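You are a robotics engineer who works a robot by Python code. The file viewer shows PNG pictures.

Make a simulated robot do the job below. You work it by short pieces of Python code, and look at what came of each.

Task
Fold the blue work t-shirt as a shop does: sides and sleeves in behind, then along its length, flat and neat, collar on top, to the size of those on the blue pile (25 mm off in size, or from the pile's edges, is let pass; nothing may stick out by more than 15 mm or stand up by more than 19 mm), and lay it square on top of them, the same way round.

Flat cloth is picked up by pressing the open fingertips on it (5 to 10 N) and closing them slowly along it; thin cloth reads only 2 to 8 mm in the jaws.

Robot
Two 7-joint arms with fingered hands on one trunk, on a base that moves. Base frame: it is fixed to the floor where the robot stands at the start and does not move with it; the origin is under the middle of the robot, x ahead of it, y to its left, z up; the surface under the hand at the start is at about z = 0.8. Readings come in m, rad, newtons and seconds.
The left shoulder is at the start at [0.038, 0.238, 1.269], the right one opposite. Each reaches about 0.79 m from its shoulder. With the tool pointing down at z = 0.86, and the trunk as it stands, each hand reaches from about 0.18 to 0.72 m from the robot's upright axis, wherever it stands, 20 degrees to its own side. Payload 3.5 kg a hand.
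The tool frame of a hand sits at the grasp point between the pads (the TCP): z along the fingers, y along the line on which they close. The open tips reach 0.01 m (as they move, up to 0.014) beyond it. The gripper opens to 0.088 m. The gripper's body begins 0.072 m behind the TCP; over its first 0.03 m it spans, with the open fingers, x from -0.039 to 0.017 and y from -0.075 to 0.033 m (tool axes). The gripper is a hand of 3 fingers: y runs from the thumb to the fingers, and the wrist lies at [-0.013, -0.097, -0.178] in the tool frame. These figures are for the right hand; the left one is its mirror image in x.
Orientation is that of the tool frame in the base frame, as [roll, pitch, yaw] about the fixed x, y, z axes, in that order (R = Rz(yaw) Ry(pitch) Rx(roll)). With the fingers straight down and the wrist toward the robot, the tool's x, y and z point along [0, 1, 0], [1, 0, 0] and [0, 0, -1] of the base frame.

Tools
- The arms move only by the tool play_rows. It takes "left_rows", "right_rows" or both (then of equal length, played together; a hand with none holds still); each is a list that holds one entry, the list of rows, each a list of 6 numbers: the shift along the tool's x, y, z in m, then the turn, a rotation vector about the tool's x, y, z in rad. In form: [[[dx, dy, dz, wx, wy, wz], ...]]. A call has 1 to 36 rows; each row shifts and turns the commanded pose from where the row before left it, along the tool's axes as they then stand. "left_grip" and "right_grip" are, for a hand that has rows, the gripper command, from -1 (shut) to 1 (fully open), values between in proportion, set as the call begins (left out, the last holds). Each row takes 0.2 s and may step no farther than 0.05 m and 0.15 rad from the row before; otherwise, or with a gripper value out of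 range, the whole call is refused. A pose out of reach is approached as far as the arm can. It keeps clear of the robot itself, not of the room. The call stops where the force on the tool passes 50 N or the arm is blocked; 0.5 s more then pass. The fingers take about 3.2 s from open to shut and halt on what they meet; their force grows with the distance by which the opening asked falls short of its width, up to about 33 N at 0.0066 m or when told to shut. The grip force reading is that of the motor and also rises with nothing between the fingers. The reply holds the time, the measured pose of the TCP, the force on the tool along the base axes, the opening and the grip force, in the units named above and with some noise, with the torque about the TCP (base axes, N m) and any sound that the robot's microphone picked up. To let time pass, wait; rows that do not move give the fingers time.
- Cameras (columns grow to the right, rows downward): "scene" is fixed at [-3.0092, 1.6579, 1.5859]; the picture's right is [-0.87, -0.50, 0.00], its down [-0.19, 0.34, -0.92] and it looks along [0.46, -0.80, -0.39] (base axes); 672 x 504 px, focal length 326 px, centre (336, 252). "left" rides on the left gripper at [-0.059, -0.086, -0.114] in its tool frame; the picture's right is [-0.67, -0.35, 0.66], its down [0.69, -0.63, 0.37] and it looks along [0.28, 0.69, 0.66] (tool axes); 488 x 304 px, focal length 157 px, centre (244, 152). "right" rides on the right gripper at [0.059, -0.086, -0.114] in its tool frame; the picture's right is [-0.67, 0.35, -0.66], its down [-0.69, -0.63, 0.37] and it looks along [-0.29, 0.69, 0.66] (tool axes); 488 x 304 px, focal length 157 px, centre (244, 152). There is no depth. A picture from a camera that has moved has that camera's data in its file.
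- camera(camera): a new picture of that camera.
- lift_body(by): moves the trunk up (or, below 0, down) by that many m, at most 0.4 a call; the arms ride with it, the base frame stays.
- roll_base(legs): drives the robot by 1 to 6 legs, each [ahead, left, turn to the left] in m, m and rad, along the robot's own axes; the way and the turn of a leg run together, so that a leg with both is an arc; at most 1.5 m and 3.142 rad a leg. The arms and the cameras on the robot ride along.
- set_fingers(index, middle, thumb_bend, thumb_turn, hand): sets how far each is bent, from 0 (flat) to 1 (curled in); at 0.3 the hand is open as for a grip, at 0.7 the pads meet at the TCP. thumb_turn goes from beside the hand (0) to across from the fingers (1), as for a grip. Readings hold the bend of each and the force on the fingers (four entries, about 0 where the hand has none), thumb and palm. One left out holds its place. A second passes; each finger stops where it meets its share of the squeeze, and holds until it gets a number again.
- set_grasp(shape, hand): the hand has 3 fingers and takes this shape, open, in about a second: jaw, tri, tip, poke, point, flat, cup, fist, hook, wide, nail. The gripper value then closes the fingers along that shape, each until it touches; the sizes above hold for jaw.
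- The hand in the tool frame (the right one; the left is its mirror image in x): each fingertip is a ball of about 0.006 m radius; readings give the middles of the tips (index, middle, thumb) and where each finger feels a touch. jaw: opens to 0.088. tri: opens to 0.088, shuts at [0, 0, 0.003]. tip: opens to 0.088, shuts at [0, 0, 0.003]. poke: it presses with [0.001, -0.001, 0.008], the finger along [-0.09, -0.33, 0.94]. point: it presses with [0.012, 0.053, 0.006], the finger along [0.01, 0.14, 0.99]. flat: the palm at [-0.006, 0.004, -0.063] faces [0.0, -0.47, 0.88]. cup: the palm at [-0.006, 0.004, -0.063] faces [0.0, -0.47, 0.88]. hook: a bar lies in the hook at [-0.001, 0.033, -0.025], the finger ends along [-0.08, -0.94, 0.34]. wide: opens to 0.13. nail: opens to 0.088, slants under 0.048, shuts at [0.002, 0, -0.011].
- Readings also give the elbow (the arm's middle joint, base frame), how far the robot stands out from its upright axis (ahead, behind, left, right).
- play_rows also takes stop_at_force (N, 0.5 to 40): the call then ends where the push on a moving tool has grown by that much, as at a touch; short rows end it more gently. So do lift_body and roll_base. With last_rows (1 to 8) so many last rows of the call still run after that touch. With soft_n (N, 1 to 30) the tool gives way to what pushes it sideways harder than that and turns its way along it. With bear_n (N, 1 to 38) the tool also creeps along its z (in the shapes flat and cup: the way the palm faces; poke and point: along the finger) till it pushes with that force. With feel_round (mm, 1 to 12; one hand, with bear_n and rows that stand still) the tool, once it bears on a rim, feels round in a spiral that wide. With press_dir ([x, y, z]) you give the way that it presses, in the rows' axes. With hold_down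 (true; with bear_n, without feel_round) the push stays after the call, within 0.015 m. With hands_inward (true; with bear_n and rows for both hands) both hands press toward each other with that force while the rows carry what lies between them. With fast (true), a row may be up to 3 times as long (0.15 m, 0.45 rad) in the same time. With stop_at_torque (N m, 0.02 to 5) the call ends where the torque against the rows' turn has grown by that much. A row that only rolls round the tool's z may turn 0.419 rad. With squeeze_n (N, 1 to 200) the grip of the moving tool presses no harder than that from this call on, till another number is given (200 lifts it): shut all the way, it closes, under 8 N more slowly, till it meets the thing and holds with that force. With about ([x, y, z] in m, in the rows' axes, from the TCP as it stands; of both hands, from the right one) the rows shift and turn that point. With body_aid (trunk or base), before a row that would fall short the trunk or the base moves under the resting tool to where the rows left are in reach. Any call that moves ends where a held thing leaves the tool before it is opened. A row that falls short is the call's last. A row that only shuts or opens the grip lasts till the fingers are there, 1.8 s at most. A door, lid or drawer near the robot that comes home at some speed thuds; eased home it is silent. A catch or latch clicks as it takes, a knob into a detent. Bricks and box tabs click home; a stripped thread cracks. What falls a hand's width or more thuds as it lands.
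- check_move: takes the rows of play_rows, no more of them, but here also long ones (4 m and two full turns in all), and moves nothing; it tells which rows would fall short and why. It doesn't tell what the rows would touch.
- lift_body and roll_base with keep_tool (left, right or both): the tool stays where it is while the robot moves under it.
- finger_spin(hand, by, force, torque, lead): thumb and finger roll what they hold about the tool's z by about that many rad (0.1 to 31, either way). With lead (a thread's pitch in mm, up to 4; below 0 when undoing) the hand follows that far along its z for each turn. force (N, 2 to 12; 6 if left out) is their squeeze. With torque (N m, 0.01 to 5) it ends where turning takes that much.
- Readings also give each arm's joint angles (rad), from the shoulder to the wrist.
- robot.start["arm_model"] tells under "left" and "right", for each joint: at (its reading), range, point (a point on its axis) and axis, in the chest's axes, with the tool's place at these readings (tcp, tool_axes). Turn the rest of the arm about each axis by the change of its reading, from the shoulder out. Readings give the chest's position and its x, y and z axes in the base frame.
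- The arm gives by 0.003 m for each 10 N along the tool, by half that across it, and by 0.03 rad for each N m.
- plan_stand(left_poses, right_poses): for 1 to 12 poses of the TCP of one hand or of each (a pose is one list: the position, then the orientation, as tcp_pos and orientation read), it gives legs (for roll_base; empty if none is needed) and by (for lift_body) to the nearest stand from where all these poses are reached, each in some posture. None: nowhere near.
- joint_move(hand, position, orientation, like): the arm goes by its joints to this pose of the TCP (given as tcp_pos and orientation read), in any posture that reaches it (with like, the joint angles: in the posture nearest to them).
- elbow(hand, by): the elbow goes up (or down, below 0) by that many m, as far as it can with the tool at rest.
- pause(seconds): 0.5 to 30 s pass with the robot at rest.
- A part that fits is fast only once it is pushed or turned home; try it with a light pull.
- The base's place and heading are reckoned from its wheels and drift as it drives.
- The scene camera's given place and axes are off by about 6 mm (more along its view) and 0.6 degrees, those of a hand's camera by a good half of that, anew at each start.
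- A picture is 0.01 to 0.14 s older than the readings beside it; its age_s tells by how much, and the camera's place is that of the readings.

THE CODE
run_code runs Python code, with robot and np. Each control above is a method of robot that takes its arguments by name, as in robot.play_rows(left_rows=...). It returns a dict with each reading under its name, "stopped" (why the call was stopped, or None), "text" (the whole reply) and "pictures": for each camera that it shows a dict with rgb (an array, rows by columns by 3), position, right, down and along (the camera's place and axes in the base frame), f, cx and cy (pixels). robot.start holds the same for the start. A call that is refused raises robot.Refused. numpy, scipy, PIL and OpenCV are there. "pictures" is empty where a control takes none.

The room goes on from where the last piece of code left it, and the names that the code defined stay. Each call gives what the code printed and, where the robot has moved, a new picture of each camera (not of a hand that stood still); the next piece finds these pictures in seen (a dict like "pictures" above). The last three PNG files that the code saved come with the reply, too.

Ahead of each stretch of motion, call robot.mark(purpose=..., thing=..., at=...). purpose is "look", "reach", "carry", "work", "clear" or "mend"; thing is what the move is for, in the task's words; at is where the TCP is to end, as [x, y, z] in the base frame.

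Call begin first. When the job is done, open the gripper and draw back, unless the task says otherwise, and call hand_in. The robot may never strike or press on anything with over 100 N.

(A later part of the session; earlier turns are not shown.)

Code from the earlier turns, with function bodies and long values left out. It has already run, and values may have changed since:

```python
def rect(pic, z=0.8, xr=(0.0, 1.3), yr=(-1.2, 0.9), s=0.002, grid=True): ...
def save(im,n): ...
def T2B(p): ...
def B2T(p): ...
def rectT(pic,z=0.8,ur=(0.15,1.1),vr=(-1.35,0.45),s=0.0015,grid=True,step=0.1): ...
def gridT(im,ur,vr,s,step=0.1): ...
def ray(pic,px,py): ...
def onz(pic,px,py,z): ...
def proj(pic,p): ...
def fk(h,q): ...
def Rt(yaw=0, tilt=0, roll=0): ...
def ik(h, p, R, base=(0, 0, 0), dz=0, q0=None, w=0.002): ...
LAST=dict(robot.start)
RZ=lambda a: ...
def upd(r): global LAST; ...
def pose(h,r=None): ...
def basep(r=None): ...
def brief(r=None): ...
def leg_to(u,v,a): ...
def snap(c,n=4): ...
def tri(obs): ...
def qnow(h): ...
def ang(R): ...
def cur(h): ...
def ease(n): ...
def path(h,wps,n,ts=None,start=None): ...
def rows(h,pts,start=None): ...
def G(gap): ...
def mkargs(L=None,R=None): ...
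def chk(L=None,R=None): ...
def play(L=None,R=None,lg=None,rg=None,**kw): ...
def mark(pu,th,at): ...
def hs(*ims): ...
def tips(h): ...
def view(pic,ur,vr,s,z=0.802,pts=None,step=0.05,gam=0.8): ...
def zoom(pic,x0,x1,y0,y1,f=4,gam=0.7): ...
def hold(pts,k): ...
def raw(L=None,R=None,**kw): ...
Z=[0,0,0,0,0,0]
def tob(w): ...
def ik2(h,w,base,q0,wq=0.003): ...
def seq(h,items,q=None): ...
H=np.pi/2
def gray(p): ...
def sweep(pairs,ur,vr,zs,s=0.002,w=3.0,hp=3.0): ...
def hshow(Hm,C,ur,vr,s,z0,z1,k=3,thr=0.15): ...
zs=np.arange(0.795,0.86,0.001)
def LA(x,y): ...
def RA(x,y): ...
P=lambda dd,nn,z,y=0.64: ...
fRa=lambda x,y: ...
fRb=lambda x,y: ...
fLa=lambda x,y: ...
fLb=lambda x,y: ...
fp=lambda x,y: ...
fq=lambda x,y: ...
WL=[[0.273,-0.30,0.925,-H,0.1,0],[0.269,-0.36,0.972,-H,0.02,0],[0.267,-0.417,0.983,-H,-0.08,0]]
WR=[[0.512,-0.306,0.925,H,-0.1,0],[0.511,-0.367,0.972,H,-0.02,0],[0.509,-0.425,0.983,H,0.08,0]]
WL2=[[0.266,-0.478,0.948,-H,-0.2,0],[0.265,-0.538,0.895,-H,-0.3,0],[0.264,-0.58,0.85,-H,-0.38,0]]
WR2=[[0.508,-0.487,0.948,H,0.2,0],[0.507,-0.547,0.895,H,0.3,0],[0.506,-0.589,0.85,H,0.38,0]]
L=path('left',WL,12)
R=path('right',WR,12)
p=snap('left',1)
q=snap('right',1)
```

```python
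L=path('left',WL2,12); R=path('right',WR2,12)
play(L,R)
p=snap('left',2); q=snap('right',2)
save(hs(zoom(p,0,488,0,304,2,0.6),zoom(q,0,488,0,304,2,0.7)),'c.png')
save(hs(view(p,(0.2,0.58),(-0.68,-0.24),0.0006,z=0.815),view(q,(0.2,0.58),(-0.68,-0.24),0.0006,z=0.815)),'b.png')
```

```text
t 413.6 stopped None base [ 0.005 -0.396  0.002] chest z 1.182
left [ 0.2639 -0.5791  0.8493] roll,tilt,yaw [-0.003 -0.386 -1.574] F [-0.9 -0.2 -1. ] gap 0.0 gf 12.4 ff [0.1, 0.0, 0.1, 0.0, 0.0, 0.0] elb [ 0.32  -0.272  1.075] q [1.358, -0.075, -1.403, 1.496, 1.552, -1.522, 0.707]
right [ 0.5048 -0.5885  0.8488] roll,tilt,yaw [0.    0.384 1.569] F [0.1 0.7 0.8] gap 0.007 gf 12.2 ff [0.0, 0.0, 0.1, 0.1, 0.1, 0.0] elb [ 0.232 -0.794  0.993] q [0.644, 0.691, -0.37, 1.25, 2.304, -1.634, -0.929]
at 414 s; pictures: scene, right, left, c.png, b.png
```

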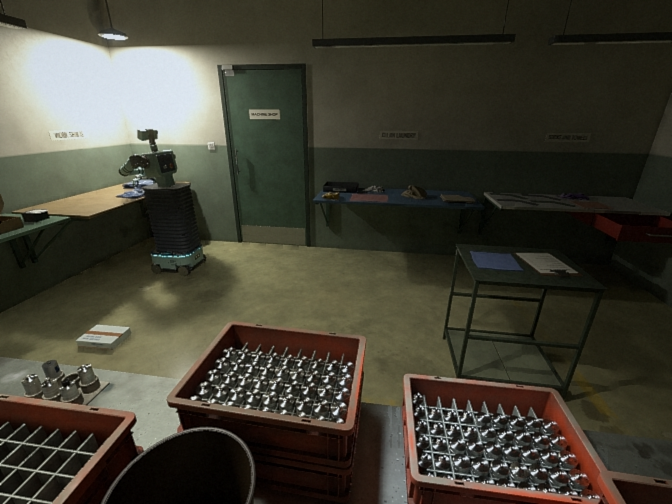

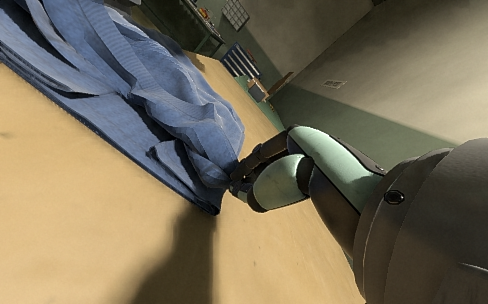

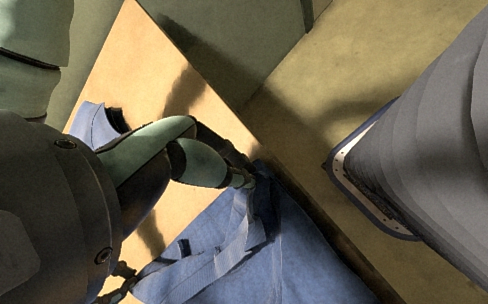

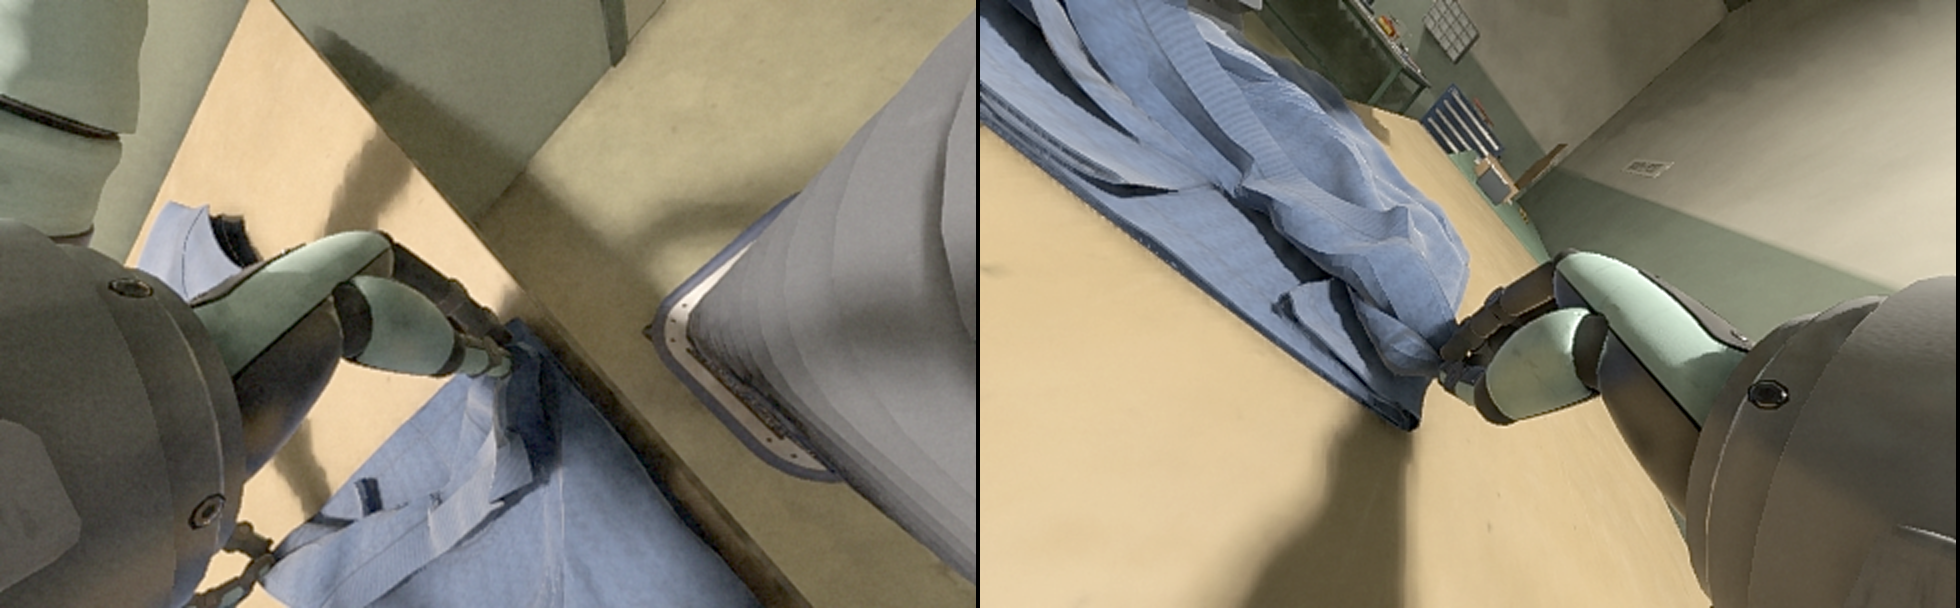

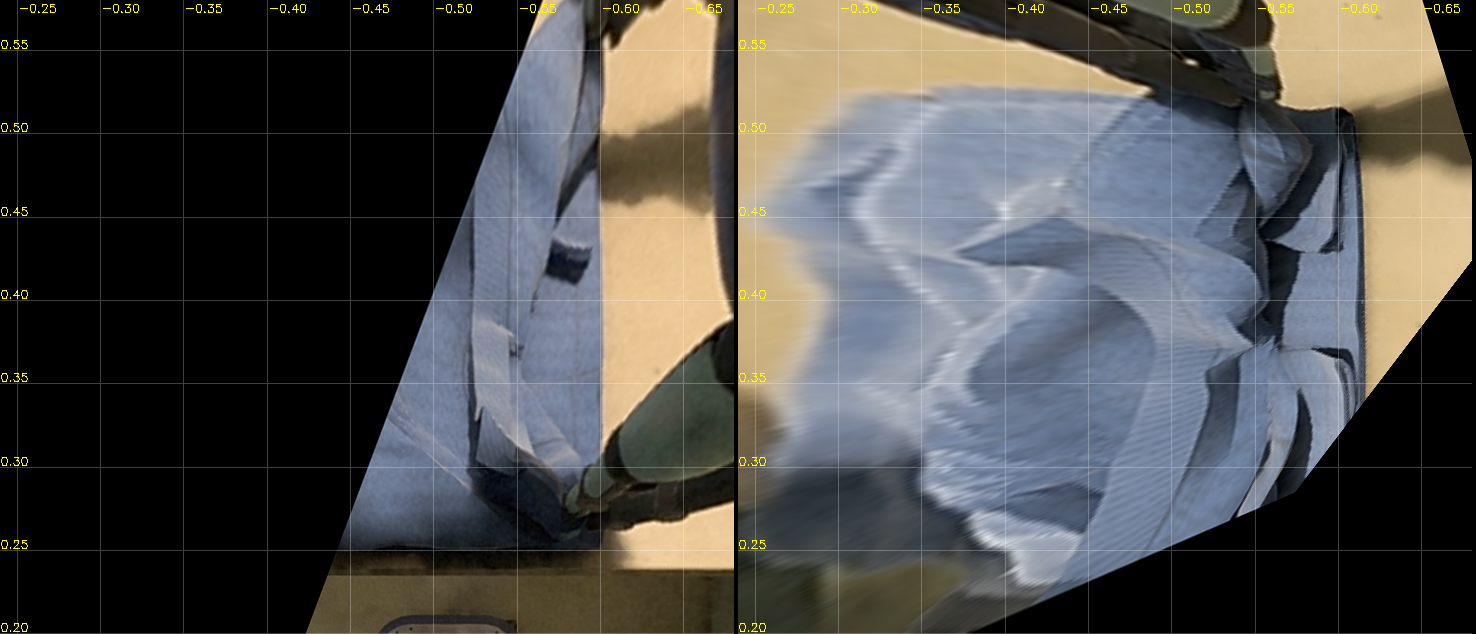

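```python
L=path('left',[[0.264,-0.592,0.838,-H,-0.38,0],[0.264,-0.599,0.827,-H,-0.38,0]],6); R=path('right',[[0.505,-0.601,0.838,H,0.38,0],[0.505,-0.608,0.827,H,0.38,0]],6)
play(L,R)
p=snap('left',2); q=snap('right',2)
save(hs(zoom(p,0,488,0,304,2,0.6),zoom(q,0,488,0,304,2,0.7)),'c.png')
```

```text
t 415.3 stopped None base [ 0.005 -0.396  0.002] chest z 1.1823
left [ 0.2635 -0.5991  0.827 ] roll,tilt,yaw [ 0.005 -0.381 -1.569] F [-2.   1.2  1.8] gap 0.0 gf 12.0 ff [0.1, 0.0, 0.0, 0.0, 0.0, 0.0] elb [ 0.314 -0.295  1.089] q [1.431, -0.143, -1.508, 1.367, 1.552, -1.346, 0.648]
right [ 0.5056 -0.6078  0.8265] roll,tilt,yaw [-0.     0.386  1.569] F [ 0.6 -0.   2.3] gap 0.0067 gf 12.0 ff [0.0, 0.0, 0.0, 0.1, 0.0, 0.0] elb [ 0.231 -0.792  0.991] q [0.639, 0.677, -0.358, 1.143, 2.325, -1.674, -1.014]
at 418 s; pictures: scene, right, left, c.png
```

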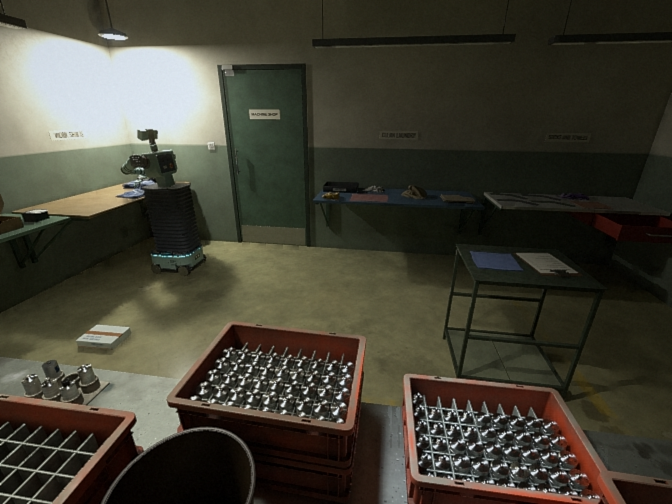

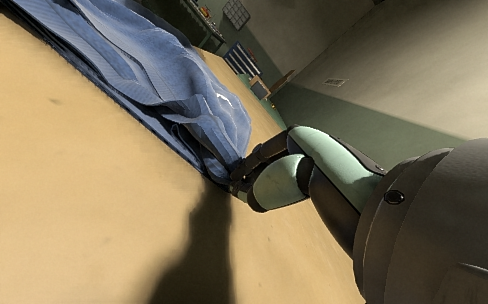

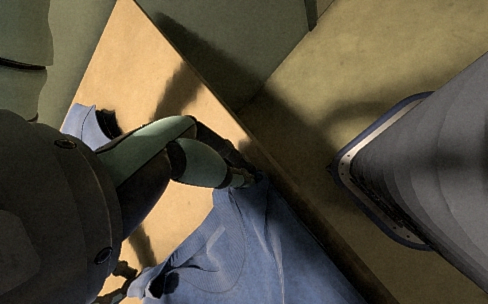

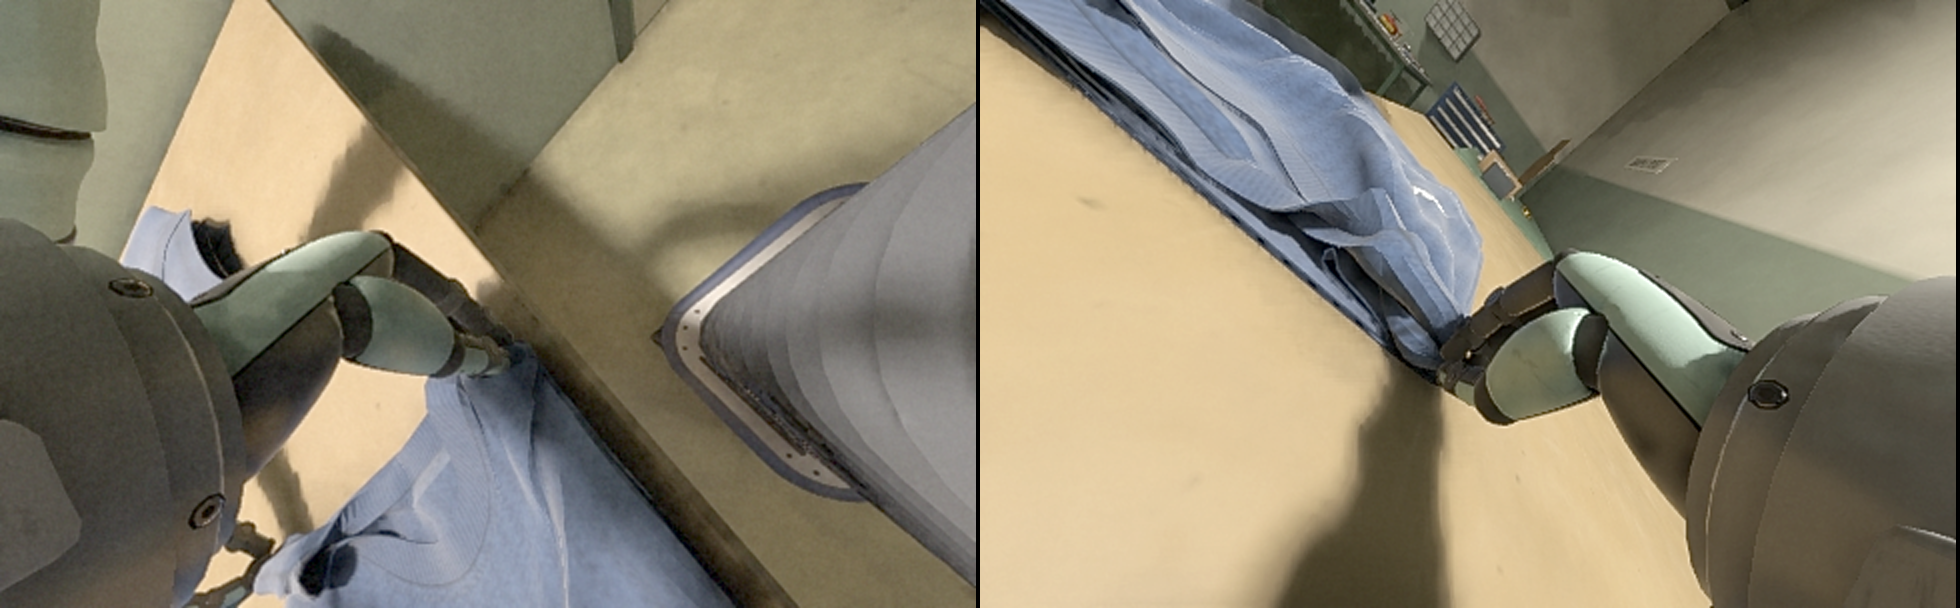

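```python
mark('clear','blue work t-shirt',[0.30,-0.60,0.95])
play(hold(L[-1:],2),hold(R[-1:],2),lg=0.018,rg=0.02)
L=path('left',[[0.262,-0.62,0.824,-H,-0.3,0],[0.261,-0.64,0.825,-H,-0.25,0],[0.265,-0.635,0.87,-1.5,-0.15,0],[0.29,-0.50,0.94,-1.25,-0.05,0],[0.31,-0.33,0.96,-1.05,0,0]],22,ts=[0,.16,.3,.45,.75,1])
R=path('right',[[0.507,-0.629,0.823,H,0.3,0],[0.509,-0.649,0.824,H,0.25,0],[0.505,-0.652,0.875,H,0.15,0],[0.48,-0.645,0.94,1.5,0.05,0],[0.46,-0.63,0.97,1.45,0,0]],22,ts=[0,.16,.3,.45,.75,1])
t=chk(L,R)
if 'short' not in t:
    play(L,R)
    La=snap('left',4); Ra=snap('right',4)
    save(hs(zoom(La,150,440,20,280,3.3,0.7),zoom(Ra,20,320,20,280,3.3,0.7)),'c.png')
    save(hs(view(La,(0.2,0.58),(-0.68,-0.24),0.0006,z=0.82),view(Ra,(0.2,0.58),(-0.68,-0.24),0.0006,z=0.82)),'b.png')
```

```text
t 419.8 stopped None base [ 0.005 -0.396  0.002] chest z 1.1823
left [ 0.2641 -0.599   0.8266] roll,tilt,yaw [-0.005 -0.379 -1.572] F [-2.5  0.1  0.9] gap 0.0197 gf 0.1 ff [0.1, 0.0, 0.0, 0.0, 0.0, 0.0] elb [ 0.314 -0.294  1.088] q [1.426, -0.141, -1.504, 1.361, 1.56, -1.344, 0.637]
right [ 0.5045 -0.6082  0.8269] roll,tilt,yaw [0.    0.377 1.569] F [ 1.1 -0.6  2.4] gap 0.0203 gf 0.0 ff [0.0, 0.0, 0.0, 0.0, 0.0, 0.0] elb [ 0.231 -0.793  0.991] q [0.635, 0.682, -0.361, 1.159, 2.318, -1.669, -1.007]
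left_rows max step 0.037 0.058
right_rows max step 0.026 0.043
every row is in reach
left fingertips at the last pose, as now bent (base frame): [[0.414, -0.212, 0.957], [0.423, -0.201, 0.957], [0.393, -0.189, 0.958]]
right fingertips at the last pose, as now bent (base frame): [[0.644, -0.412, 0.968], [0.658, -0.409, 0.968], [0.657, -0.442, 0.969]]
t 425.5 stopped None base [ 0.005 -0.396  0.002] chest z 1.1821
left [ 0.3095 -0.3299  0.96  ] roll,tilt,yaw [ 0.005  0.002 -1.049] F [ 0.6 -0.   0. ] gap 0.0197 gf 0.0 ff [0.1, 0.0, 0.0, 0.1, 0.0, 0.1] elb [ 0.171 -0.103  0.906] q [0.415, 0.237, -0.384, 2.517, 1.703, -2.545, 1.014]
right [ 0.46   -0.6298  0.9708] roll,tilt,yaw [-0.005 -0.002  1.45 ] F [-0.7 -0.7  2.2] gap 0.0203 gf 0.2 ff [0.0, 0.1, 0.1, 0.0, 0.0, 0.0] elb [ 0.219 -0.872  1.088] q [0.733, 1.096, -0.443, 1.803, 2.217, -1.63, -0.309]
at 426 s; pictures: scene, right, left, c.png, b.png
```

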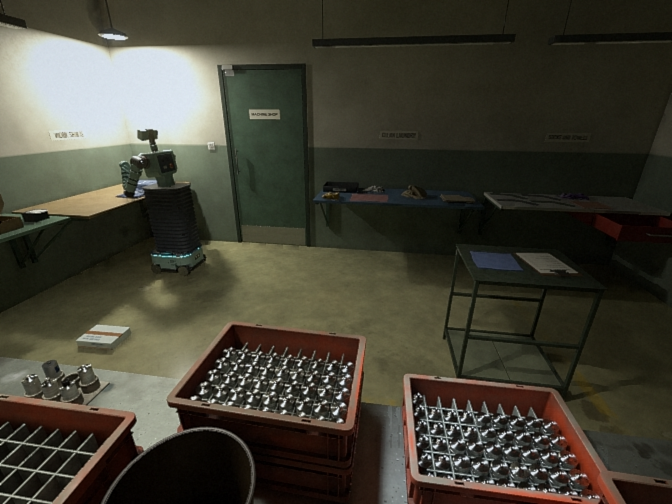

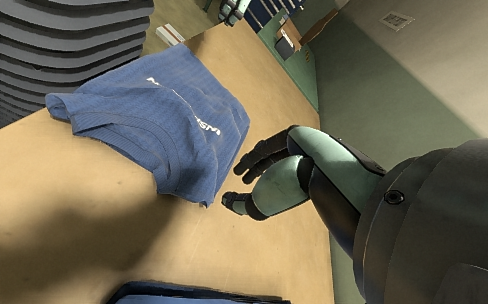

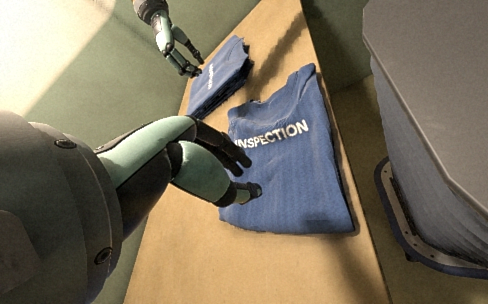

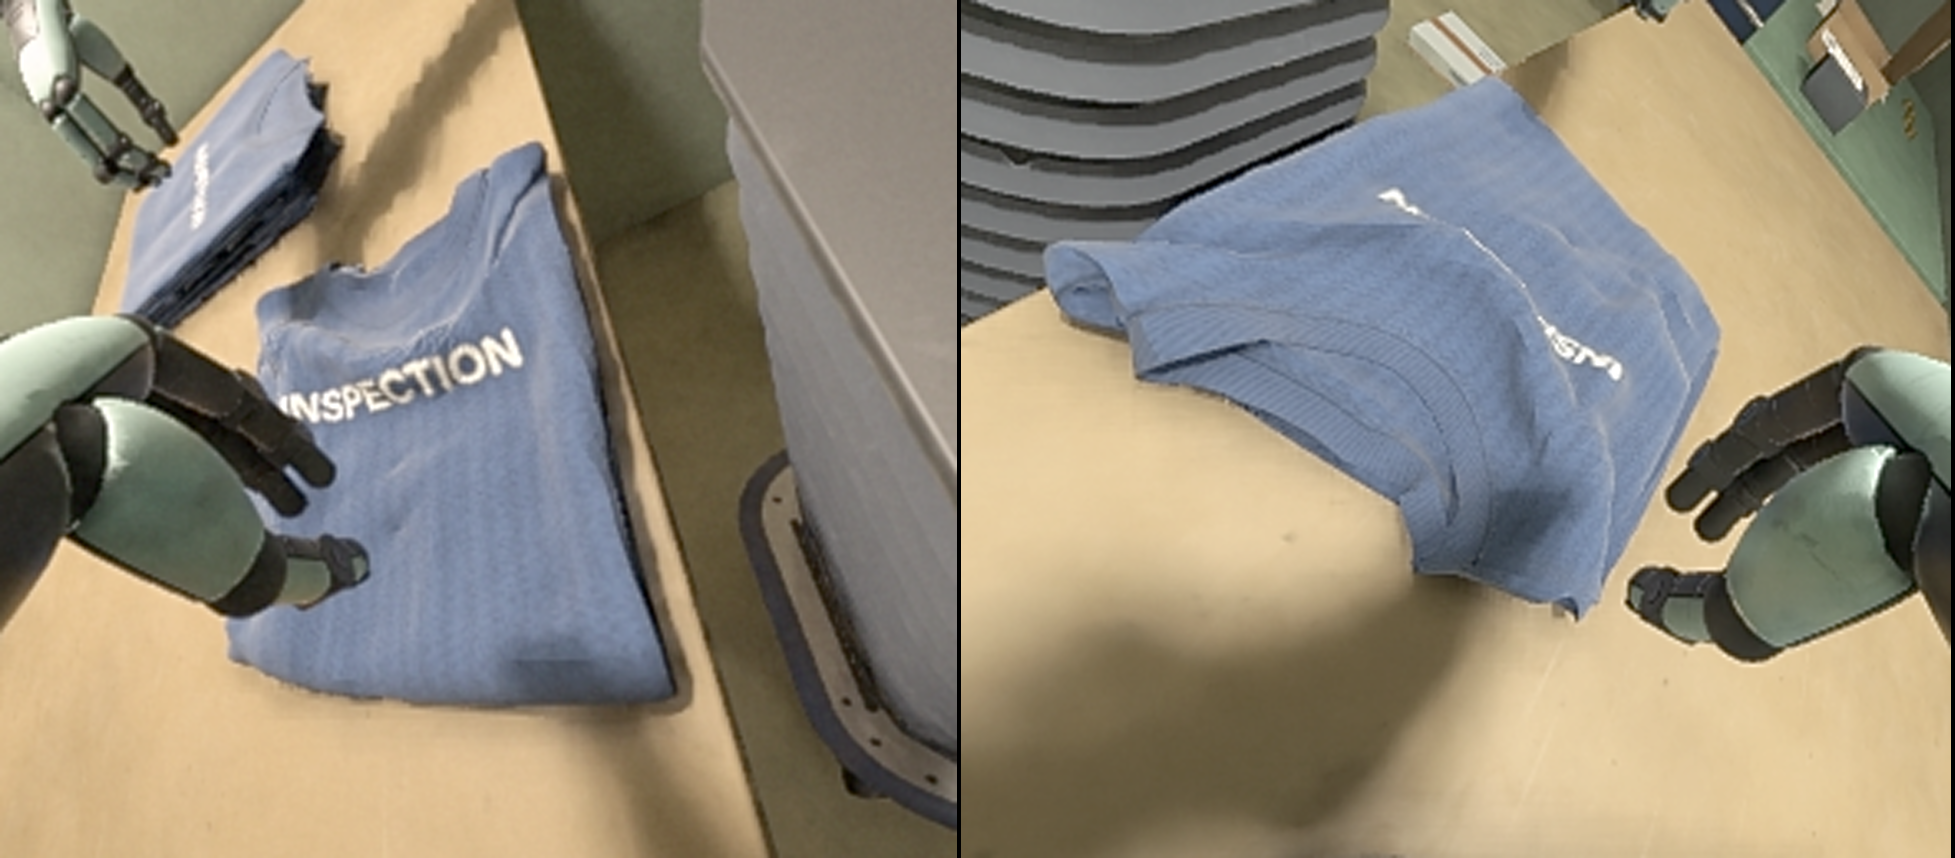

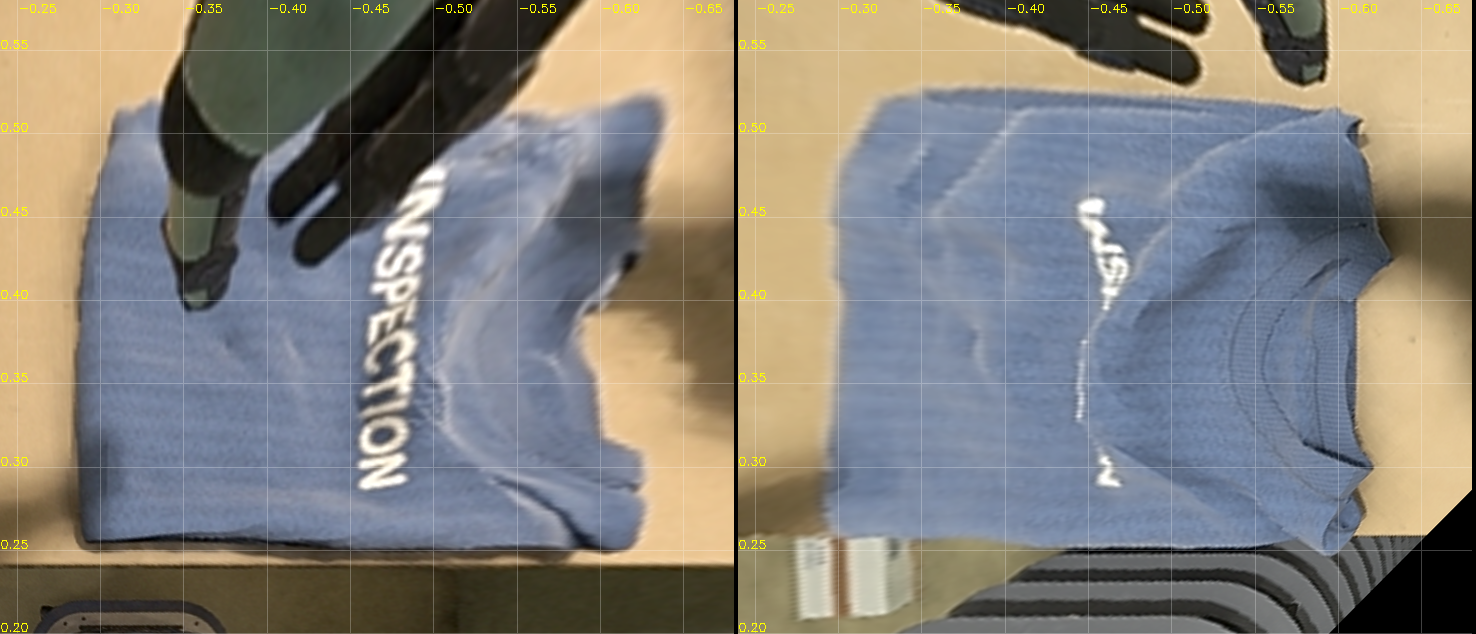

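```python
mark('reach','collar of the blue work t-shirt',[0.38,-0.62,0.90])
R=path('right',[[0.375,-0.60,0.94,1.3,0,0]],7); L=path('left',[[0.315,-0.41,0.935,-1.05,0,0]],7)
t=chk(L,R)
if 'short' not in t:
    play(L,R)
    Lb=snap('left',4); Rb=snap('right',4)
    ur,vr=(0.23,0.55),(-0.66,-0.26)
    Hm,C=sweep([(Ra,Rb)],ur,vr,zs); Hm2,C2=sweep([(La,Lb)],ur,vr,zs)
    save(hs(hshow(Hm,C,ur,vr,0.002,0.8,0.86,k=4),hshow(Hm2,C2,ur,vr,0.002,0.8,0.86,k=4)),'h.png')
    save(hs(zoom(Ra,30,270,30,220,4,0.7),zoom(Rb,90,330,40,240,4,0.7)),'c.png')
```

```text
left_rows max step 0.016 0.001
right_rows max step 0.019 0.029
every row is in reach
left fingertips at the last pose, as now bent (base frame): [[0.448, -0.285, 0.932], [0.457, -0.274, 0.932], [0.427, -0.261, 0.933]]
right fingertips at the last pose, as now bent (base frame): [[0.556, -0.413, 0.937], [0.57, -0.412, 0.937], [0.564, -0.444, 0.938]]
t 427.5 stopped None base [ 0.005 -0.396  0.002] chest z 1.1816
left [ 0.3148 -0.4097  0.9352] roll,tilt,yaw [-0.007  0.002 -1.049] F [-0.2  1.2  0.6] gap 0.0197 gf 0.0 ff [0.0, 0.1, 0.0, 0.1, 0.0, 0.0] elb [ 0.2   -0.124  0.916] q [0.536, 0.211, -0.677, 2.339, 1.319, -2.215, 0.948]
right [ 0.3747 -0.5992  0.941 ] roll,tilt,yaw [0.005 0.004 1.298] F [-0.2 -0.5  2.1] gap 0.0203 gf 0.1 ff [0.0, 0.0, 0.0, 0.1, 0.1, 0.0] elb [ 0.159 -0.896  1.074] q [0.461, 1.175, -0.379, 2.21, 1.929, -1.386, -0.045]
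at 428 s; pictures: scene, right, left, h.png, c.png
```

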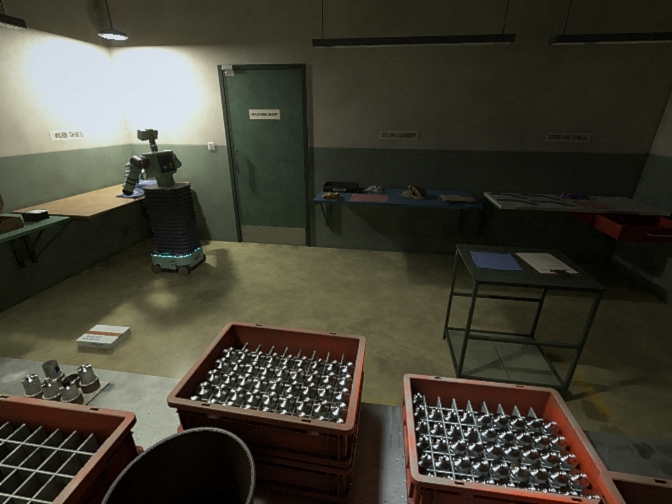

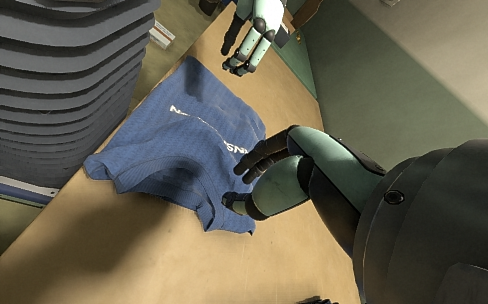

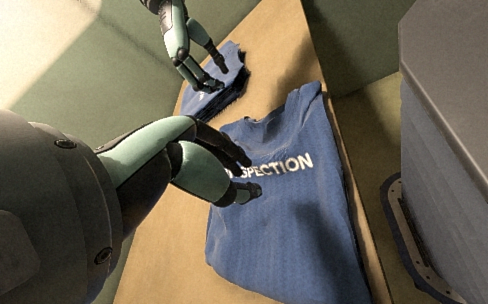

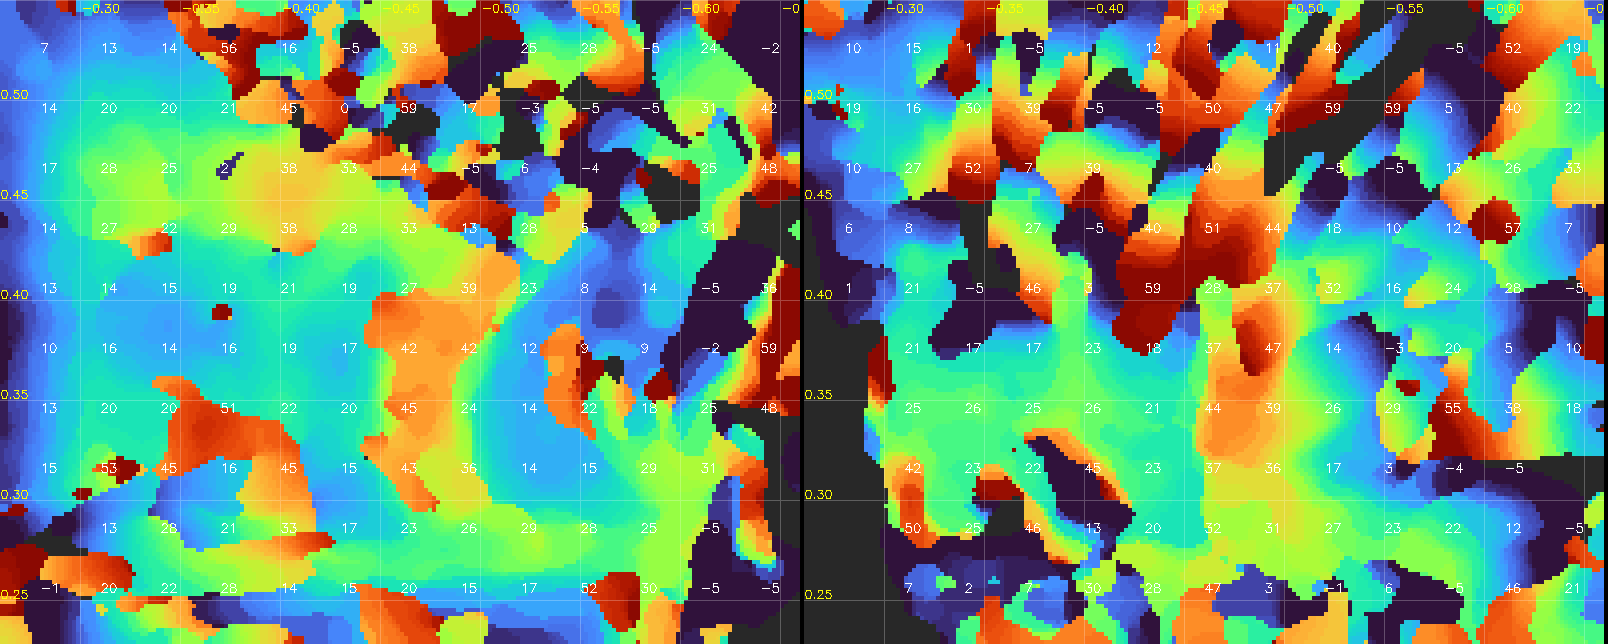

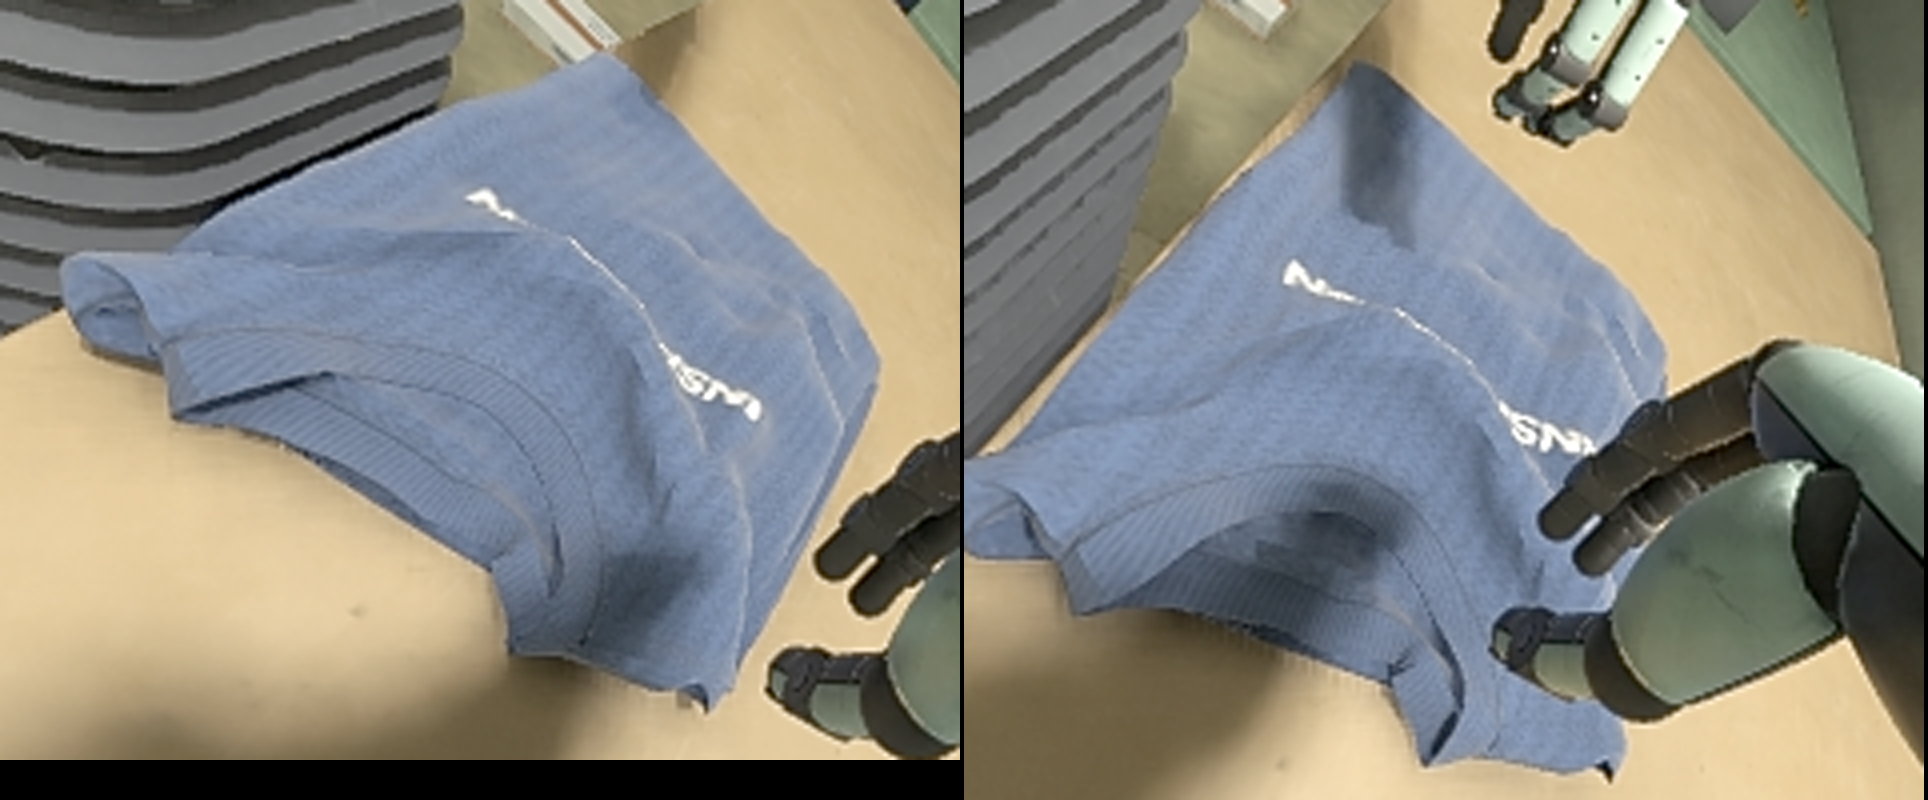

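```python
a=lambda x,y:(Ra,30+x/4,30+y/4); b=lambda x,y:(Rb,90+(x-964)/4,40+y/4)
for nm,pa,pb in [('near tip',(175,417),(1080,612)),('near band seam',(163,343),(1058,560)),('far tip',(510,652),(1427,765)),('far band seam',(583,648),(1490,752)),('far shoulder',(710,712),(1611,780)),('back band kink',(493,570),(1392,682)),('near shoulder fold',(135,285),(1020,490))]:
    print(nm,tri([a(*pa),b(*pb)]).round(4))
save(hs(view(Ra,(0.22,0.55),(-0.68,-0.48),0.0004,z=0.82,step=0.02),view(Rb,(0.22,0.55),(-0.68,-0.48),0.0004,z=0.82,step=0.02),view(Lb,(0.22,0.55),(-0.68,-0.48),0.0004,z=0.82,step=0.02)),'b.png')
```

```text
near tip [ 0.2949 -0.6158  0.8077]
near band seam [ 0.2838 -0.608   0.8307]
far tip [ 0.426  -0.6278  0.8054]
far band seam [ 0.4467 -0.6174  0.817 ]
far shoulder [ 0.5076 -0.6148  0.8239]
back band kink [ 0.4017 -0.6029  0.8034]
near shoulder fold [ 0.2653 -0.5944  0.8277]
at 428 s; pictures: b.png
```

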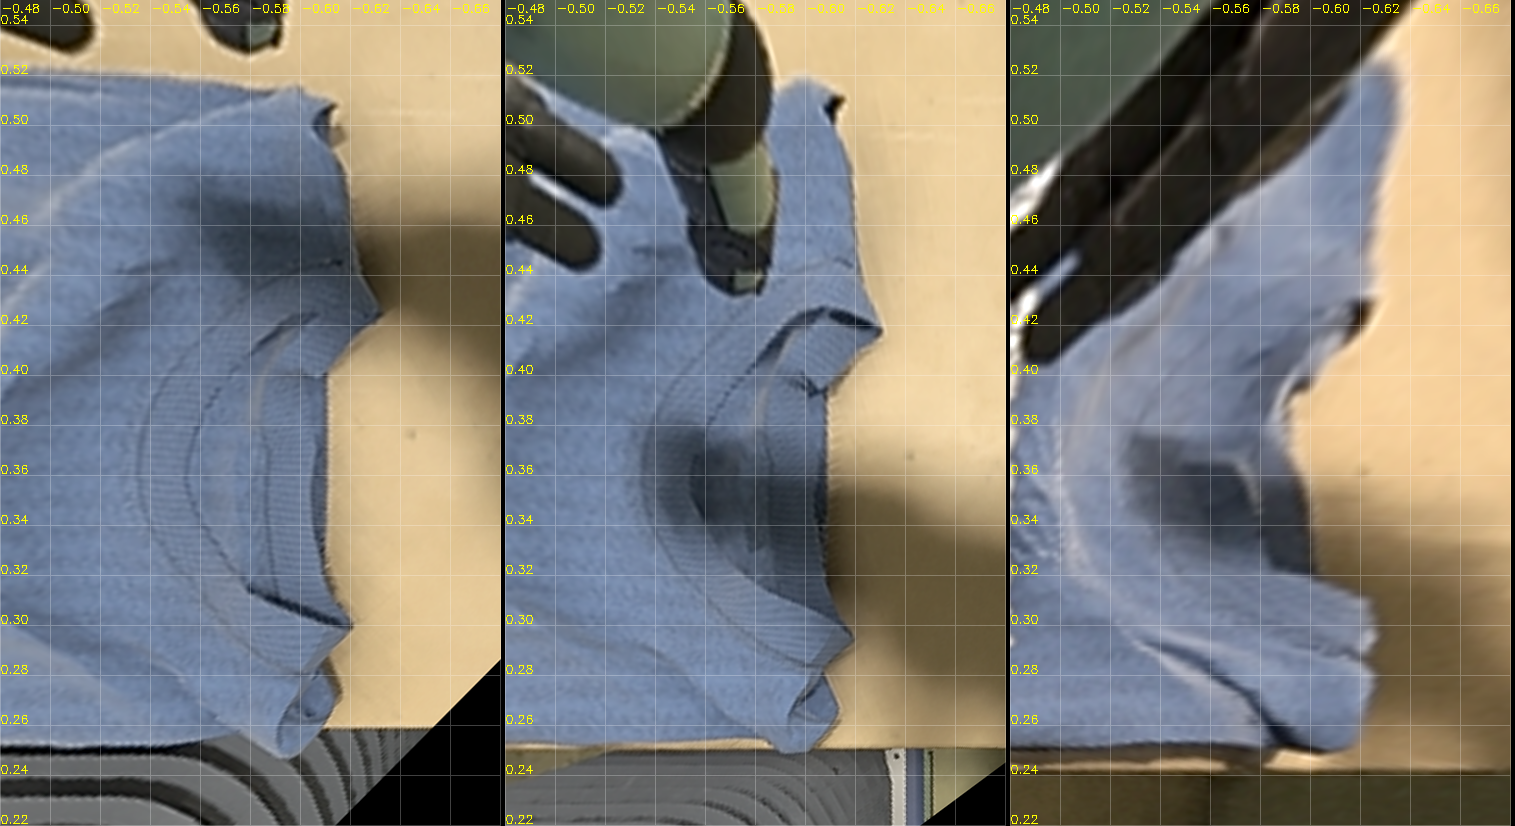

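```python
r=upd(robot.set_grasp(shape='wide',hand='right')); brief()
print(np.round(LAST['right_fingertips'],4))
R=path('right',[[0.362,-0.595,0.90,0.3,0,0],[0.361,-0.595,0.865,0.0,0,0]],14)
t=chk(None,R)
if 'short' not in t:
    r=play(None,R,right_grip=0.82)
    print(np.round(LAST['right_fingertips'],4)); print(tips('right').round(4))
    p=snap('left',3); q=snap('right',3)
    save(hs(view(q,(0.22,0.55),(-0.68,-0.48),0.0004,z=0.81,step=0.02,pts=tips('right')),zoom(q,60,360,60,304,3.3,0.7)),'b.png')
```

```text
t 428.4 stopped None base [ 0.005 -0.396  0.002] chest z 1.1816
left [ 0.315  -0.4096  0.9351] roll,tilt,yaw [-0.007  0.002 -1.049] F [-0.1  1.2  0.6] gap 0.0197 gf 0.0 ff [0.0, 0.0, 0.0, 0.1, 0.1, 0.1] elb [ 0.199 -0.123  0.916] q [0.534, 0.211, -0.675, 2.339, 1.319, -2.215, 0.948]
right [ 0.3744 -0.5993  0.9404] roll,tilt,yaw [0.005 0.004 1.298] F [-0.8 -0.   1.6] gap 0.1276 gf 0.1 ff [0.0, 0.0, 0.0, 0.0, 0.1, 0.0] elb [ 0.159 -0.897  1.074] q [0.457, 1.175, -0.379, 2.21, 1.929, -1.386, -0.047]
[[ 0.0051  0.0689 -0.012 ]
 [-0.0107  0.068  -0.0073]
 [-0.0001 -0.0694 -0.011 ]]
right_rows max step 0.008 0.135
every row is in reach
right fingertips at the last pose, as now bent (base frame): [[0.611, -0.4, 0.877], [0.616, -0.415, 0.874], [0.485, -0.455, 0.876]]
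t 431.6 stopped None base [ 0.005 -0.396  0.002] chest z 1.1823
left [ 0.3148 -0.4093  0.9351] roll,tilt,yaw [-0.007  0.002 -1.049] F [0.8 1.  1. ] gap 0.0197 gf 0.0 ff [0.1, 0.1, 0.0, 0.0, 0.0, 0.0] elb [ 0.199 -0.123  0.917] q [0.532, 0.211, -0.675, 2.337, 1.316, -2.21, 0.941]
right [ 0.3608 -0.5948  0.8651] roll,tilt,yaw [-0.007 -0.002 -0.   ] F [ 1.2 -0.   2.3] gap 0.1183 gf 0.0 ff [0.1, 0.0, 0.0, 0.0, 0.0, 0.0] elb [ 0.119 -0.844  0.973] q [0.246, 0.845, -0.588, 2.457, 0.862, -1.915, 1.625]
[[ 0.0052  0.0643 -0.0066]
 [-0.009   0.0647 -0.006 ]
 [ 0.     -0.0661 -0.0073]]
[[ 0.4251 -0.5896  0.8716]
 [ 0.4255 -0.6038  0.8711]
 [ 0.2947 -0.5948  0.8725]]
at 432 s; pictures: scene, right, b.png
```

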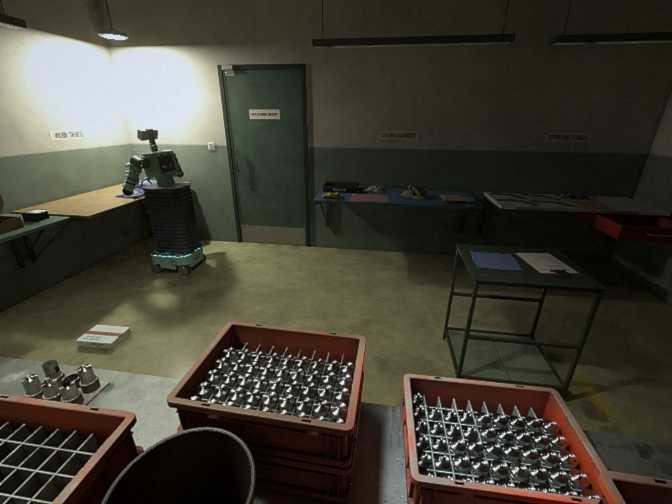

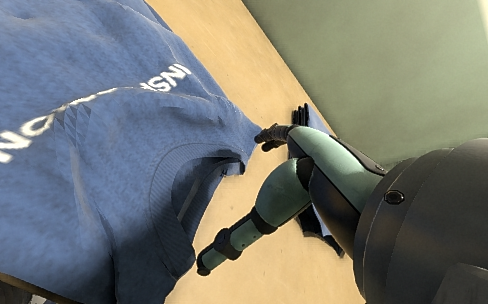

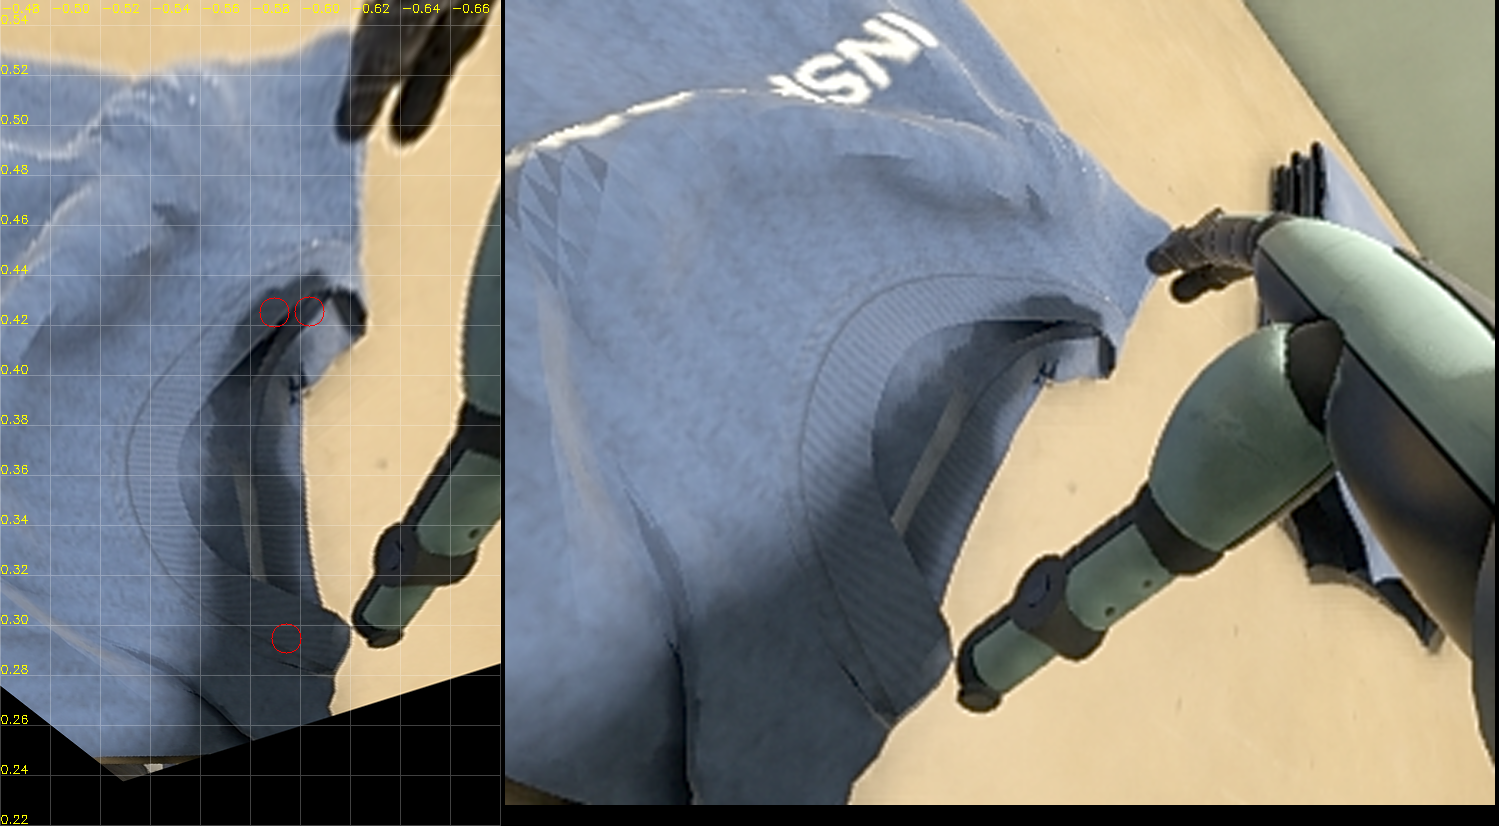

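```python
mark('work','collar of the blue work t-shirt',[0.366,-0.637,0.80])
R=path('right',[[0.363,-0.598,0.832,-0.02,0,0],[0.363,-0.609,0.813,-0.03,0,0],[0.363,-0.615,0.8015,-0.03,0,0]],9)
play(None,R,right_grip=0.9)
print(tips('right').round(4))
q=snap('right',2)
save(hs(view(q,(0.22,0.55),(-0.68,-0.48),0.0004,z=0.806,step=0.02,pts=tips('right')),zoom(q,60,360,60,304,3.3,0.7)),'b.png')
```

```text
t 433.6 stopped None base [ 0.005 -0.396  0.002] chest z 1.1824
left [ 0.3148 -0.4095  0.9352] roll,tilt,yaw [-0.007  0.002 -1.049] F [0.8 1.  1.1] gap 0.0197 gf 0.0 ff [0.0, 0.1, 0.0, 0.1, 0.1, 0.0] elb [ 0.199 -0.123  0.917] q [0.532, 0.211, -0.675, 2.337, 1.316, -2.21, 0.941]
right [ 0.3635 -0.6151  0.801 ] roll,tilt,yaw [ 0.003  0.002 -0.026] F [1.  2.3 2.2] gap 0.1227 gf 0.0 ff [0.1, 0.1, 0.0, 0.1, 0.0, 0.0] elb [ 0.089 -0.853  0.975] q [0.145, 0.881, -0.649, 2.299, 0.602, -1.576, 1.518]
[[ 0.4304 -0.6121  0.8103]
 [ 0.4317 -0.6259  0.8102]
 [ 0.2955 -0.6132  0.8108]]
at 434 s; pictures: scene, right, b.png
```

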